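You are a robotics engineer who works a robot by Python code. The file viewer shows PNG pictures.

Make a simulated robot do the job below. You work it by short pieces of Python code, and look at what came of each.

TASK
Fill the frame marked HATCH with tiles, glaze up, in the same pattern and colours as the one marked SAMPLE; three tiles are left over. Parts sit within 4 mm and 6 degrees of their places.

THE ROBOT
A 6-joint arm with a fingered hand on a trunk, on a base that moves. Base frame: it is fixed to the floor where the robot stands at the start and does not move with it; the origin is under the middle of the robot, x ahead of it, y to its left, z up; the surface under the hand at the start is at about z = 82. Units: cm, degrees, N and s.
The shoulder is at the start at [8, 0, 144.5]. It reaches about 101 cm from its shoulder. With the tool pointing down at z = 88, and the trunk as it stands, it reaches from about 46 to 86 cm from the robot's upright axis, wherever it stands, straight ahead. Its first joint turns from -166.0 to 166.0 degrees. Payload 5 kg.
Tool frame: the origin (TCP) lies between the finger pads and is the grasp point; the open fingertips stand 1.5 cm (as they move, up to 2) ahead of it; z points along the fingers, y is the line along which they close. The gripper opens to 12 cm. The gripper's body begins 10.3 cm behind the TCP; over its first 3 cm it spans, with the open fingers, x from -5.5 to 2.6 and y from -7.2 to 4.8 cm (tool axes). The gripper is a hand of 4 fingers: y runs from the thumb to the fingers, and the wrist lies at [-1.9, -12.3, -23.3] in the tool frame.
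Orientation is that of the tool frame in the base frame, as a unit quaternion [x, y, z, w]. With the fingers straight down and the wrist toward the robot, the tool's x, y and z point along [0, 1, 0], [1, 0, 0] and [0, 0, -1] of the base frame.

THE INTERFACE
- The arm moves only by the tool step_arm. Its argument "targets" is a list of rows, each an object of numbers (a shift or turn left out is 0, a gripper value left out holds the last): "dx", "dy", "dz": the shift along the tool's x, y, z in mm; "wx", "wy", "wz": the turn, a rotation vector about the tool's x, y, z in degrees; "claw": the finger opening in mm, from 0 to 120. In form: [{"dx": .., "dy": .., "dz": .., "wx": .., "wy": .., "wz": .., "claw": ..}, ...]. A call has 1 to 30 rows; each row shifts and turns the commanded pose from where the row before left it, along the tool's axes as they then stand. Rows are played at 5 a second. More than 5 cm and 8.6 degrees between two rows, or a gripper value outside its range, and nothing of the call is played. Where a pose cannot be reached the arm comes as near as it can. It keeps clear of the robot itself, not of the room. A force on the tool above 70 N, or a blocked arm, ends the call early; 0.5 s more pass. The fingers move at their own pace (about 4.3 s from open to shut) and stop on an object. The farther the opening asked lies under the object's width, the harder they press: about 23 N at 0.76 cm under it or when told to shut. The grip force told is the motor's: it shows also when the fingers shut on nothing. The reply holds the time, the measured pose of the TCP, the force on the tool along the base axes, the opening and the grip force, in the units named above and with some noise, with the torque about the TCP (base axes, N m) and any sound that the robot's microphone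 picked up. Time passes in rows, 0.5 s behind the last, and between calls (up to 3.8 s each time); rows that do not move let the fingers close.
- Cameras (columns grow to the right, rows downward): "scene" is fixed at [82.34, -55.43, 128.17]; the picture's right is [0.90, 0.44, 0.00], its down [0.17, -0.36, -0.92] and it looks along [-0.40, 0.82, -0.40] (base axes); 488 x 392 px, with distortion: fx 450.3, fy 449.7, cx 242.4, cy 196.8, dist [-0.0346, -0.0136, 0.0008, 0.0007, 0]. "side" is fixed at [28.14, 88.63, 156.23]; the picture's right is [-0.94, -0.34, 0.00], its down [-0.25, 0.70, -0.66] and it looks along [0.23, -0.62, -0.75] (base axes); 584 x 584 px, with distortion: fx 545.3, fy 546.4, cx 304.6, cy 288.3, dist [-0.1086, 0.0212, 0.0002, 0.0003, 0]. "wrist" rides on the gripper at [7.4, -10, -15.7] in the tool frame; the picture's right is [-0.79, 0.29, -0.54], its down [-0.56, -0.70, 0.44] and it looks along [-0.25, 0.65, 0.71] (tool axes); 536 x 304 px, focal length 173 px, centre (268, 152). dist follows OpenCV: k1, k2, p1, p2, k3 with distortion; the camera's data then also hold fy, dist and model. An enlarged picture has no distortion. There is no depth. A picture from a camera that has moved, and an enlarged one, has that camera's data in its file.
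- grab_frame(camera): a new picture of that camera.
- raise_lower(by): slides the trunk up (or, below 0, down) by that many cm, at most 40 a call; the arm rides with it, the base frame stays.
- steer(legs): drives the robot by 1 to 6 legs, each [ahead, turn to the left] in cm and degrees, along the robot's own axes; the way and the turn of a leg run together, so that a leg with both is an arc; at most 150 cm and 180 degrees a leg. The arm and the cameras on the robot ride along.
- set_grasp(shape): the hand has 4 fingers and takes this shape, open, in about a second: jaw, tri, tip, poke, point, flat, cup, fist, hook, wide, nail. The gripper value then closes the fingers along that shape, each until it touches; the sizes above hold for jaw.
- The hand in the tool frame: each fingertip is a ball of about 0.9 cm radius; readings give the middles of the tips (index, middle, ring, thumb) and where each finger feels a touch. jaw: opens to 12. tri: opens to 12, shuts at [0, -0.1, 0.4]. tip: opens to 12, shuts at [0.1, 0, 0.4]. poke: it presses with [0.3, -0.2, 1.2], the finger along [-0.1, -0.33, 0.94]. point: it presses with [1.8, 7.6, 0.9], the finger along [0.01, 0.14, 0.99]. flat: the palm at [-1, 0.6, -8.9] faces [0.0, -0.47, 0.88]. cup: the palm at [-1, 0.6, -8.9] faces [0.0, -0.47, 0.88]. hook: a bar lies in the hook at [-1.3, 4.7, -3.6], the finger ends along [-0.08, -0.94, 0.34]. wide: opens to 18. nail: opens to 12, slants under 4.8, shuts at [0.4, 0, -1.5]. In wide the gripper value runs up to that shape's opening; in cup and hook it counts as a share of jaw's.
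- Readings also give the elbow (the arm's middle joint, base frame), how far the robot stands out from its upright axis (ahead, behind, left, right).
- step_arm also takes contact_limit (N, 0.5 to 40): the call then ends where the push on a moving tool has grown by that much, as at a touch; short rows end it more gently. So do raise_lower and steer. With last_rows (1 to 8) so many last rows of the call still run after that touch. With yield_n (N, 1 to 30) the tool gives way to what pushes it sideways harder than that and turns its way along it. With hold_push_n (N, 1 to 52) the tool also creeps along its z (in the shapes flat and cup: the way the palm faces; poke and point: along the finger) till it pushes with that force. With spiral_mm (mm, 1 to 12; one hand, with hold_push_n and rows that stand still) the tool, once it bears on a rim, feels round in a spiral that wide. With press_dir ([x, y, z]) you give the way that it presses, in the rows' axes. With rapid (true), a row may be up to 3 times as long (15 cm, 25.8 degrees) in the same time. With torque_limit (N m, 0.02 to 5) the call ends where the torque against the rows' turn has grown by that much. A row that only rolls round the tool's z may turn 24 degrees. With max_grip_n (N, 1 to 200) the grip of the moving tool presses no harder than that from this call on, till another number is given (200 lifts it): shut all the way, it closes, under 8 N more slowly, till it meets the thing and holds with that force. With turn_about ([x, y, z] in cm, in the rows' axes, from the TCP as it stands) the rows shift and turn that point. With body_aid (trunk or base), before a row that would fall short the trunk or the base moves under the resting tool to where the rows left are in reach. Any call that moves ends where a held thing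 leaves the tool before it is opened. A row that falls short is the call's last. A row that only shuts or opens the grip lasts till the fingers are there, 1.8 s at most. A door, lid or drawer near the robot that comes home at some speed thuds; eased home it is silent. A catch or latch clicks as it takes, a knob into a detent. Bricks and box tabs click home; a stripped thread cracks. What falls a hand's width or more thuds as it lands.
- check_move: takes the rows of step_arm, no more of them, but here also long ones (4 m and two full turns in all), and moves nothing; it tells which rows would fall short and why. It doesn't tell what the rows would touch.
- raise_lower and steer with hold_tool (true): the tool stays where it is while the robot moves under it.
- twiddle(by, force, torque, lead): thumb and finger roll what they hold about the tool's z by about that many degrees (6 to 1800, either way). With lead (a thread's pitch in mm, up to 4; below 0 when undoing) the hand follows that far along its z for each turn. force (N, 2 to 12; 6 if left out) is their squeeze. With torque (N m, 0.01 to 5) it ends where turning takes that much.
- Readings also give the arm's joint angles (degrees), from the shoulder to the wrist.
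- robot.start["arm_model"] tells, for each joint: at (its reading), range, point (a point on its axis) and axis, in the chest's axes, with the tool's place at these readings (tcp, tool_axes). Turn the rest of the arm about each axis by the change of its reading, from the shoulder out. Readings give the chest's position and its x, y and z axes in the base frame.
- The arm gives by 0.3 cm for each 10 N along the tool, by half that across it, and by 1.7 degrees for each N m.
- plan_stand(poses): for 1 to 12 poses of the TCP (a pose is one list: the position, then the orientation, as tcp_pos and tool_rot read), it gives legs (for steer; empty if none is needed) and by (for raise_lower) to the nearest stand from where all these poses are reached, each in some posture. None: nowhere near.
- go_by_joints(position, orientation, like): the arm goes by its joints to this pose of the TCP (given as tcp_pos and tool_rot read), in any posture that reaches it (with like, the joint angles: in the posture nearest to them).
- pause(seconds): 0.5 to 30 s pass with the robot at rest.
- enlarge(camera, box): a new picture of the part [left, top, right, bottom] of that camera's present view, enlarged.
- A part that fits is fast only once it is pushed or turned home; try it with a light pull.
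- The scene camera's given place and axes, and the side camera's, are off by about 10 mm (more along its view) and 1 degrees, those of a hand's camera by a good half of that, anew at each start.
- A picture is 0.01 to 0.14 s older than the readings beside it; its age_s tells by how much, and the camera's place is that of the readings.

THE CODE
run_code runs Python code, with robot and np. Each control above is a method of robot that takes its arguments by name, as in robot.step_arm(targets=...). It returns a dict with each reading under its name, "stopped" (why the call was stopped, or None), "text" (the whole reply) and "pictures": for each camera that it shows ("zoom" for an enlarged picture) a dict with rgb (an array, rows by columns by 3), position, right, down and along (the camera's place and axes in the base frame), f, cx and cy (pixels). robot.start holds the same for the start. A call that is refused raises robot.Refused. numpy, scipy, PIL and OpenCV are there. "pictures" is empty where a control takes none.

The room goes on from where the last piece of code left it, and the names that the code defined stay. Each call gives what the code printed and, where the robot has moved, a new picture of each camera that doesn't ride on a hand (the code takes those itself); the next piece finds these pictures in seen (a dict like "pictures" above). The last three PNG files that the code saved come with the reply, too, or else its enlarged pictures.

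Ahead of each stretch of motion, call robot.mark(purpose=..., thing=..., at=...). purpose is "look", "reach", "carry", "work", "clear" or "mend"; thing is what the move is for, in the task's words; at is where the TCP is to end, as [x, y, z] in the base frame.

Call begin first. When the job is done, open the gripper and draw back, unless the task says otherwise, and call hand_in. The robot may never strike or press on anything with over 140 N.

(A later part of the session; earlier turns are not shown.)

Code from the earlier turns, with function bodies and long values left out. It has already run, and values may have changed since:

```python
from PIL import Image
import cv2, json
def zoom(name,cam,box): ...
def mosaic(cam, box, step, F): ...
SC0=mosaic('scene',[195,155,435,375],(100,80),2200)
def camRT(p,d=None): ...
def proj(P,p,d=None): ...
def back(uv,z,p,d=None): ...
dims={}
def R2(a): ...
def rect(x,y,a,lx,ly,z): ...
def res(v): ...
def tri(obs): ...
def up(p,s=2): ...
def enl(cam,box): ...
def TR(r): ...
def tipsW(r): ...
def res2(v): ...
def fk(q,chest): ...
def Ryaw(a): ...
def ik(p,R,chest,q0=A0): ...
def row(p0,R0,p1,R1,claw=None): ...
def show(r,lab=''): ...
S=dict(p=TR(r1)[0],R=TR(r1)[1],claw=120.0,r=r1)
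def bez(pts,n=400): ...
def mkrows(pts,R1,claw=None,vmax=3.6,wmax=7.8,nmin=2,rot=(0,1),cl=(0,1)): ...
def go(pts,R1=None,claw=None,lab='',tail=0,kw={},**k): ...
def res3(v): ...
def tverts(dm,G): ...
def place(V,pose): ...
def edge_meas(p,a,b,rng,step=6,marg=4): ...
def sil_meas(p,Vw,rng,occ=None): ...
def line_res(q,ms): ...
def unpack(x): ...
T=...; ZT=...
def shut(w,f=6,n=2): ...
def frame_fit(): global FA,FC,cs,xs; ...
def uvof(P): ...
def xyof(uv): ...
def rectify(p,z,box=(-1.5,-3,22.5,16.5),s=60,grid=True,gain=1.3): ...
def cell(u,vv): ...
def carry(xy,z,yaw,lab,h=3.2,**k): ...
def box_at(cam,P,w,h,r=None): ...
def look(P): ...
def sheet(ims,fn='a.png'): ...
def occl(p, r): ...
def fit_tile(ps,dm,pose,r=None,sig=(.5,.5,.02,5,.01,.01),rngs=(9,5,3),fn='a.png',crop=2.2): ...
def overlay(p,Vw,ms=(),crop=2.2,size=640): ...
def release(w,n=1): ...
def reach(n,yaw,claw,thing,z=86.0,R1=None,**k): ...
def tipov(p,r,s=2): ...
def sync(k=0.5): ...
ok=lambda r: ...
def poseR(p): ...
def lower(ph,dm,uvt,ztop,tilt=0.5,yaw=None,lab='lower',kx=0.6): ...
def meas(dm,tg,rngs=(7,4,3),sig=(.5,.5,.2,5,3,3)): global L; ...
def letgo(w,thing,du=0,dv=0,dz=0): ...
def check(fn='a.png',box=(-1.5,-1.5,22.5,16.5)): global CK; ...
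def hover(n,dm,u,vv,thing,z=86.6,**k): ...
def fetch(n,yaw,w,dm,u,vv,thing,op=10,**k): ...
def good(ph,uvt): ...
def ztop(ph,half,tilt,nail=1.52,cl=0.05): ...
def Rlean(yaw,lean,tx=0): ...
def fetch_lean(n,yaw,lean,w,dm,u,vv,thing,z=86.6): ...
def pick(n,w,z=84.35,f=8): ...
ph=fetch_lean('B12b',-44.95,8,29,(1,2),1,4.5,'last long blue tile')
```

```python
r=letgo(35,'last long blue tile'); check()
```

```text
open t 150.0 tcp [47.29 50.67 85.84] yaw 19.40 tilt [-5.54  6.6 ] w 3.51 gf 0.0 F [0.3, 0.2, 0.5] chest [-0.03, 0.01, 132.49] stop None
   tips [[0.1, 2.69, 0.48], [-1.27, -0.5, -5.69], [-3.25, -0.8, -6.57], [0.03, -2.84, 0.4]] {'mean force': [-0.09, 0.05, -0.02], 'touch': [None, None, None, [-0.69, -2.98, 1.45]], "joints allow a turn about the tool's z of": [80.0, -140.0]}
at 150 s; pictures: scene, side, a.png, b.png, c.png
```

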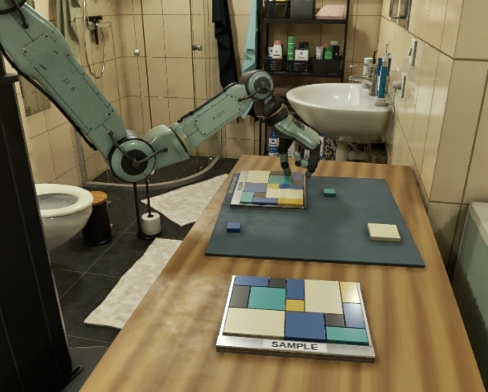

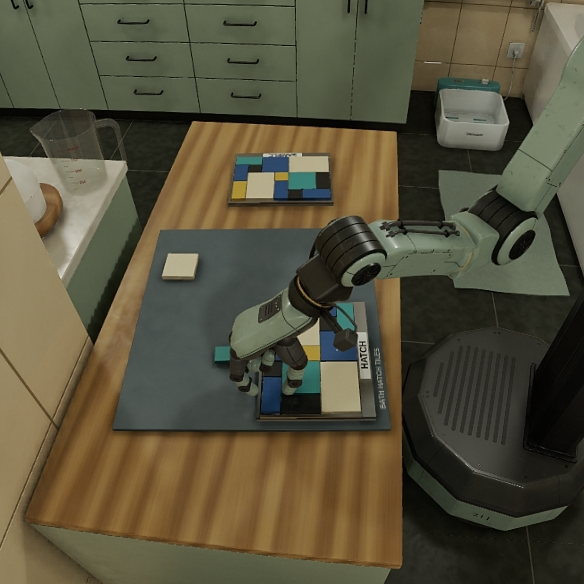

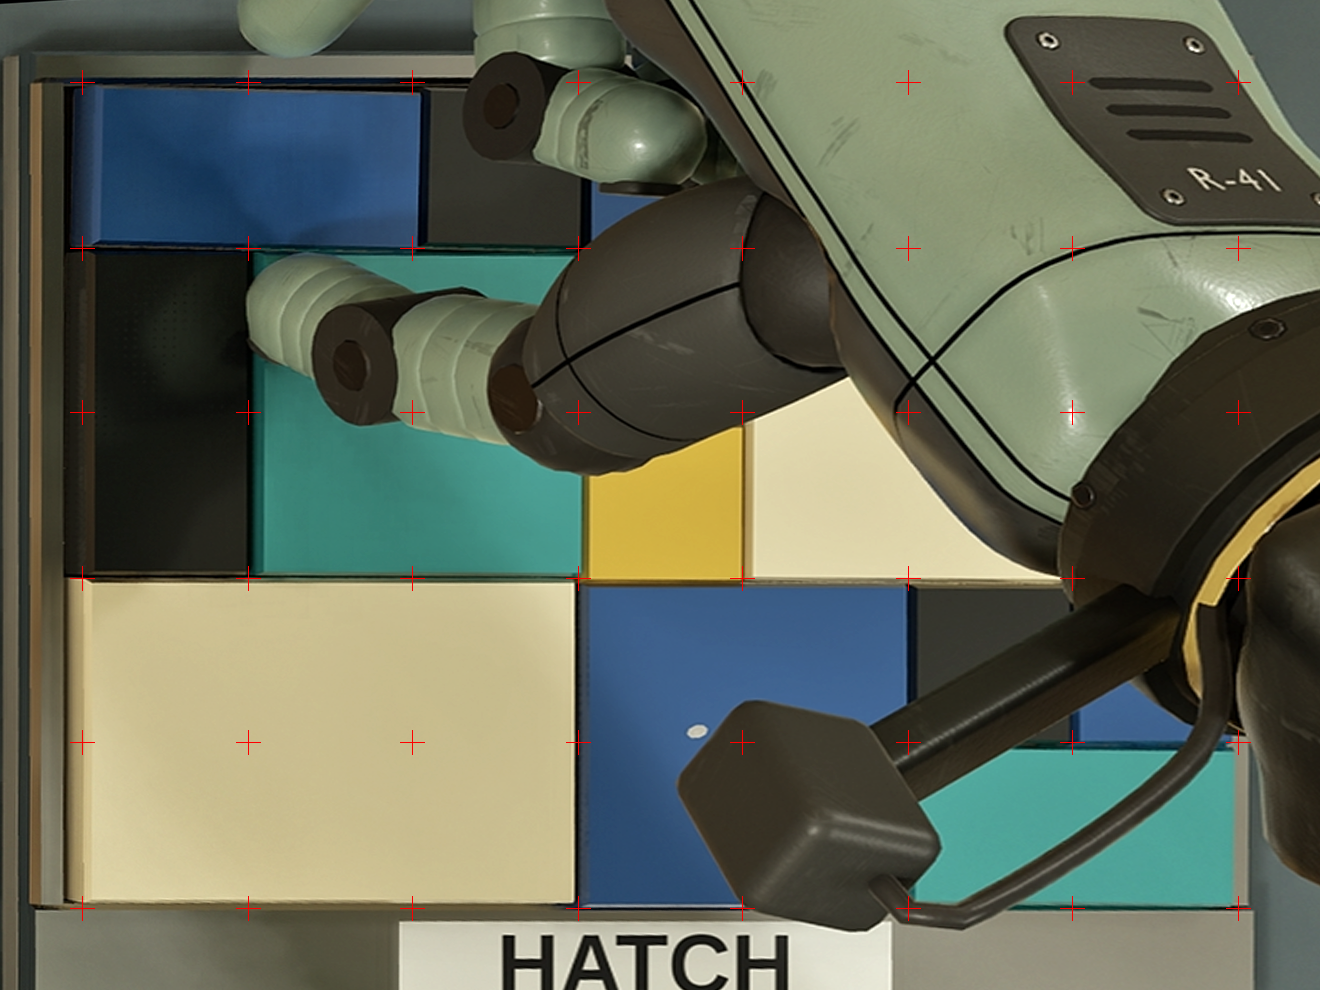

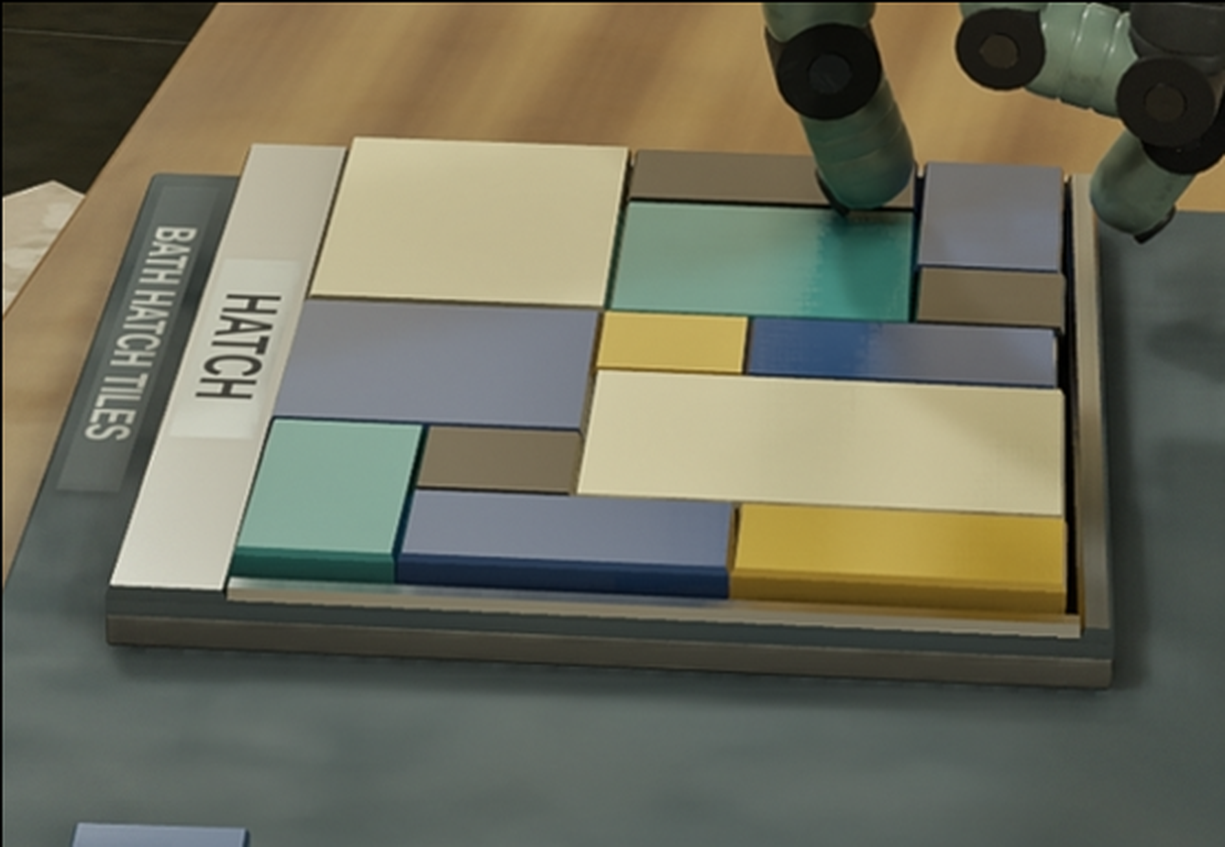

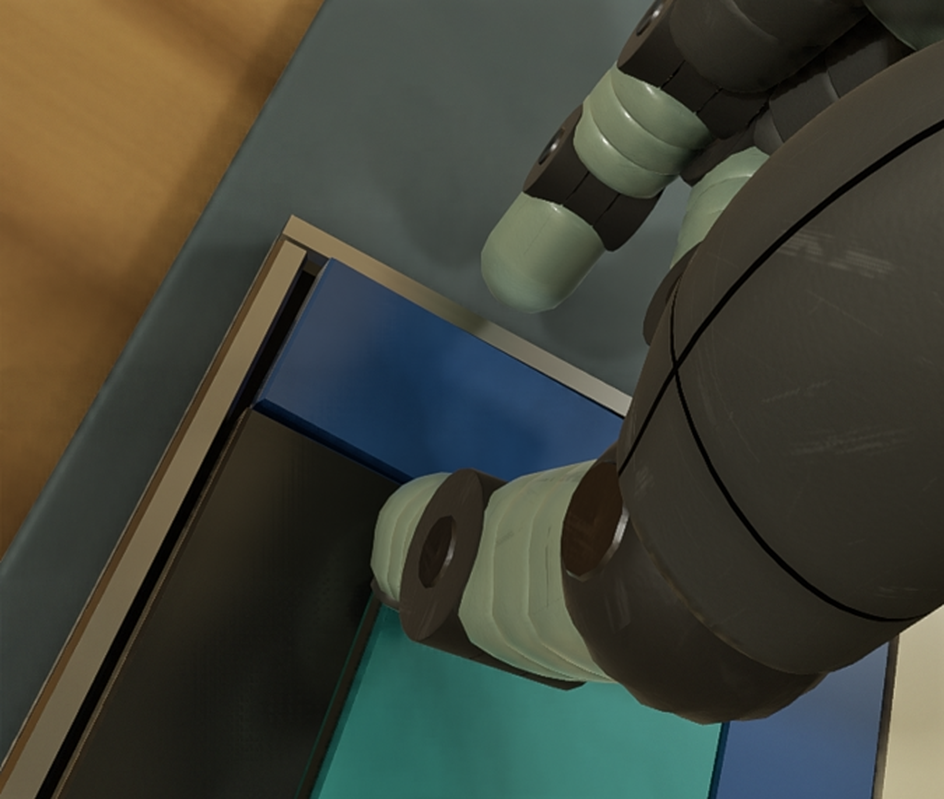

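```python
g=np.array([58,30,100.]); robot.mark(purpose='clear',thing='frame marked HATCH',at=g.tolist())
p=S['p']; r=go([p+[0,0,5],p+[0,0,9],g],Ryaw(15),claw=120,lab='back',rot=(0.15,1),cl=(0.15,1),tail=3)
CK=[mosaic('side',[250,292,385,427],(96,96),3200),mosaic('scene',[222,160,315,218],(80,64),2700)]
SM=mosaic('scene',[205,265,385,370],(100,80),2200)
A=rectify(CK[0],84.51,(-1.5,-2.5,22.5,16.5),s=55); Image.fromarray(A).save('a.png')
Hm=cv2.getPerspectiveTransform(np.float32([(140,877),(851,925),(790,627),(202,594)]),np.float32([(40,640),(880,640),(880,40),(40,40)]))
sheet([cv2.warpPerspective(SC0['rgb'],Hm,(920,760)),rectify(CK[0],84.51,(-1,-3,22,16),s=40,grid=False)],'b.png')
Image.fromarray(up(CK[1],2.2)).save('c.png')
for n in ('B11','C22','T11'):
    print(n,T[n]); fit_tile([enl('scene',box_at('scene',[*T[n][:2],84],80,64))],dims[n],[*T[n][:2],ZT,T[n][2]],None,fn=None)
```

```text
back t 153.1 tcp [58.1  30.07 99.89] yaw 15.21 tilt [0.14 0.18] w 11.22 gf 0.1 F [-0.9, -0.5, 0.2] chest [-0.01, 0.0, 132.49] stop None
   tips [[-0.02, 6.61, 0.4], [-1.21, -0.49, -5.55], [-3.28, -0.81, -6.5], [-0.01, -6.99, 0.26]] {'mean force': [-0.16, -0.04, 0.34], "joints allow a turn about the tool's z of": [30.0, -70.0]}
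   rows 15 err [ 0.1   0.07 -0.11]
B11 [43.99 19.01 21.51]
fit [44.   19.03 83.92 21.83 -0.    0.  ] uv [32.07  0.01] n 39 inl 0.95
C22 [73.32 30.59 17.71]
fit [73.32 30.6  83.93 17.79 -0.   -0.  ] uv [31.06 31.51] n 86 inl 1.0
T11 [57.15 46.07 22.76]
fit [57.13 46.07 83.92 23.39 -0.    0.  ] uv [11.04 21.49] n 33 inl 1.0
at 156 s; pictures: scene, side, a.png, b.png, c.png
```

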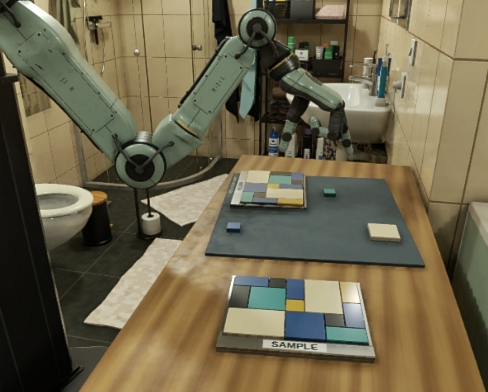

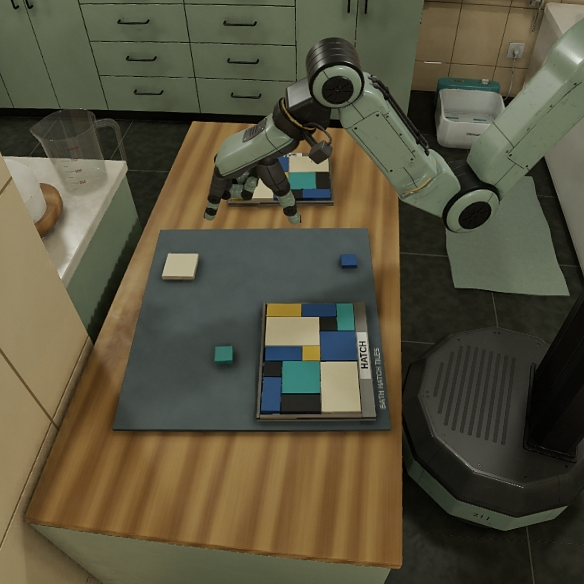

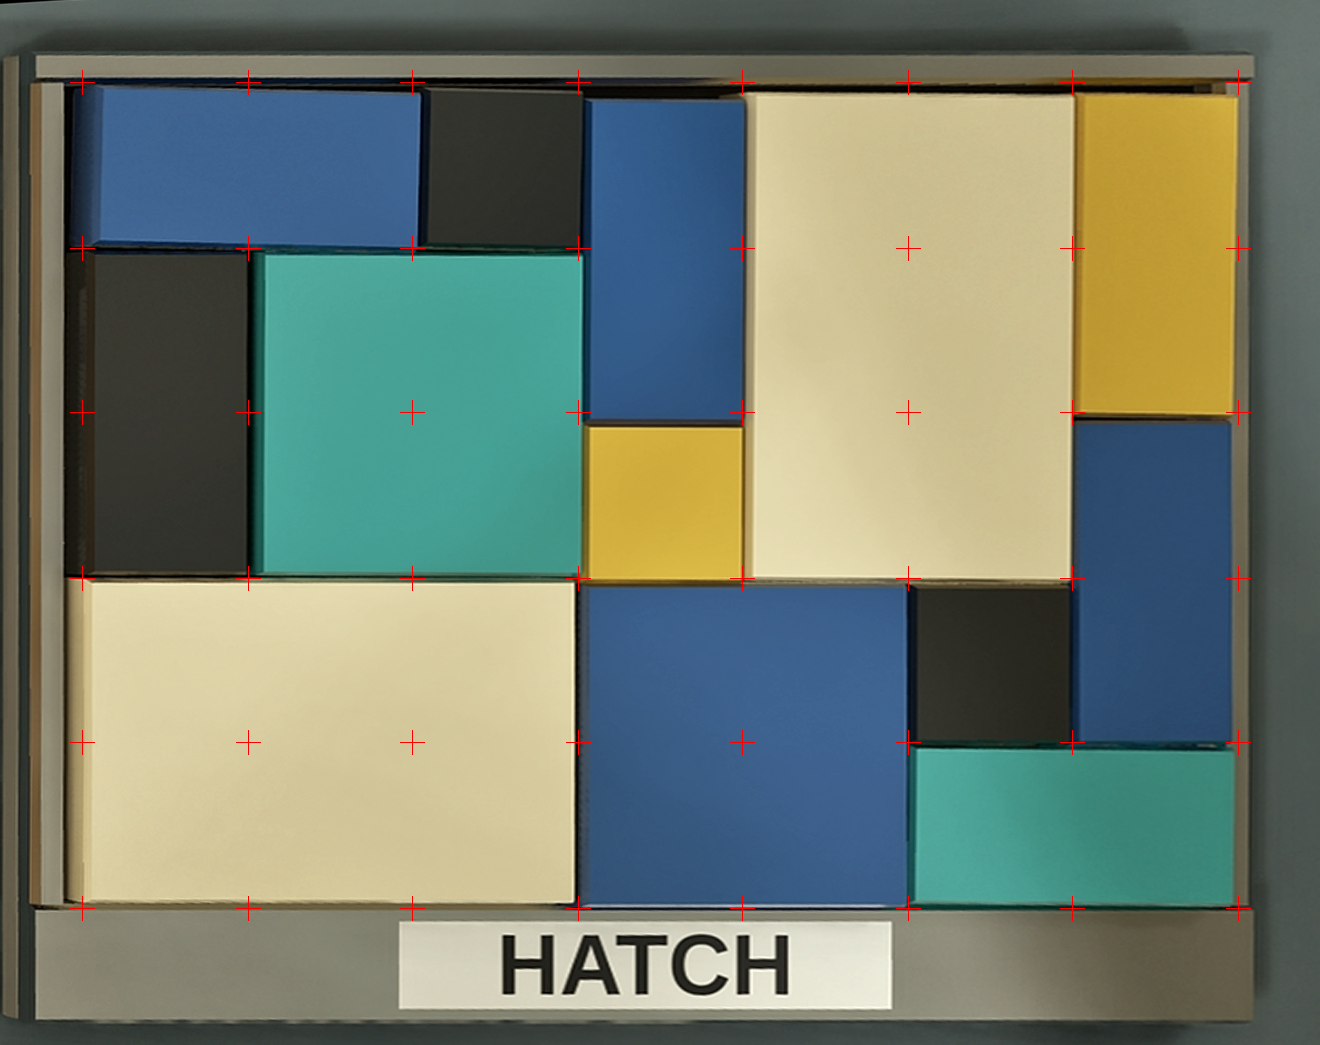

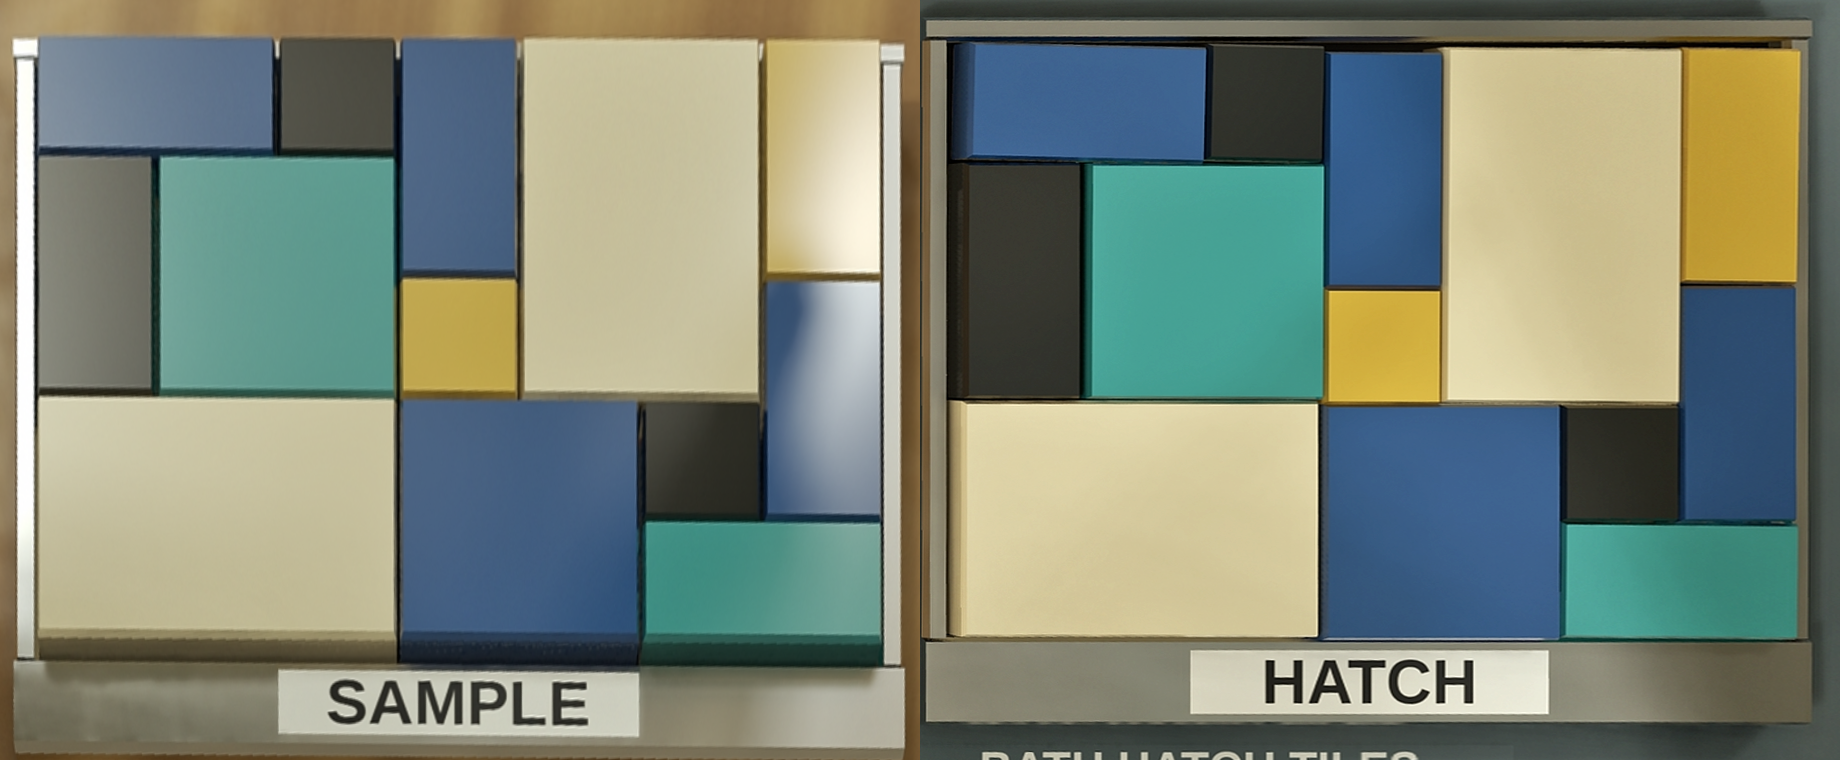

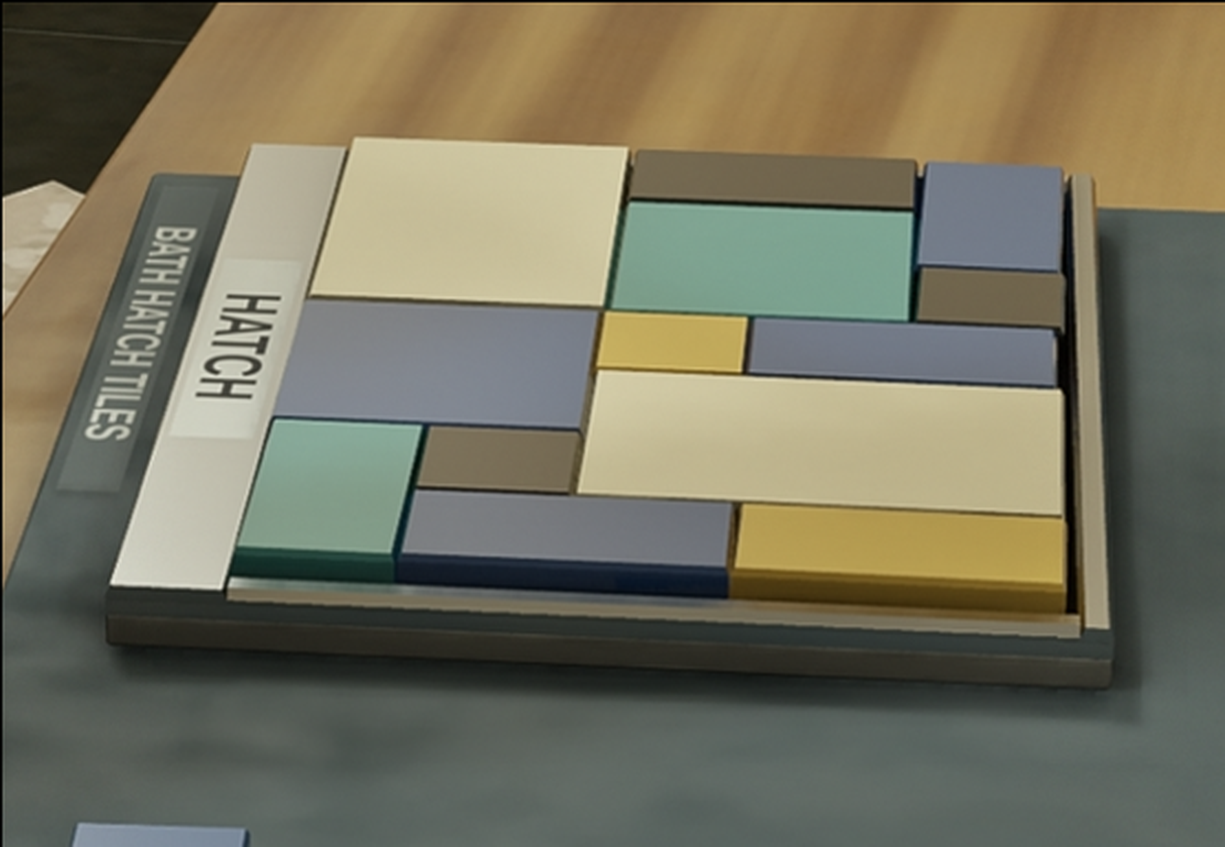

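Request:
hand_in()

```text
Handed in.
```

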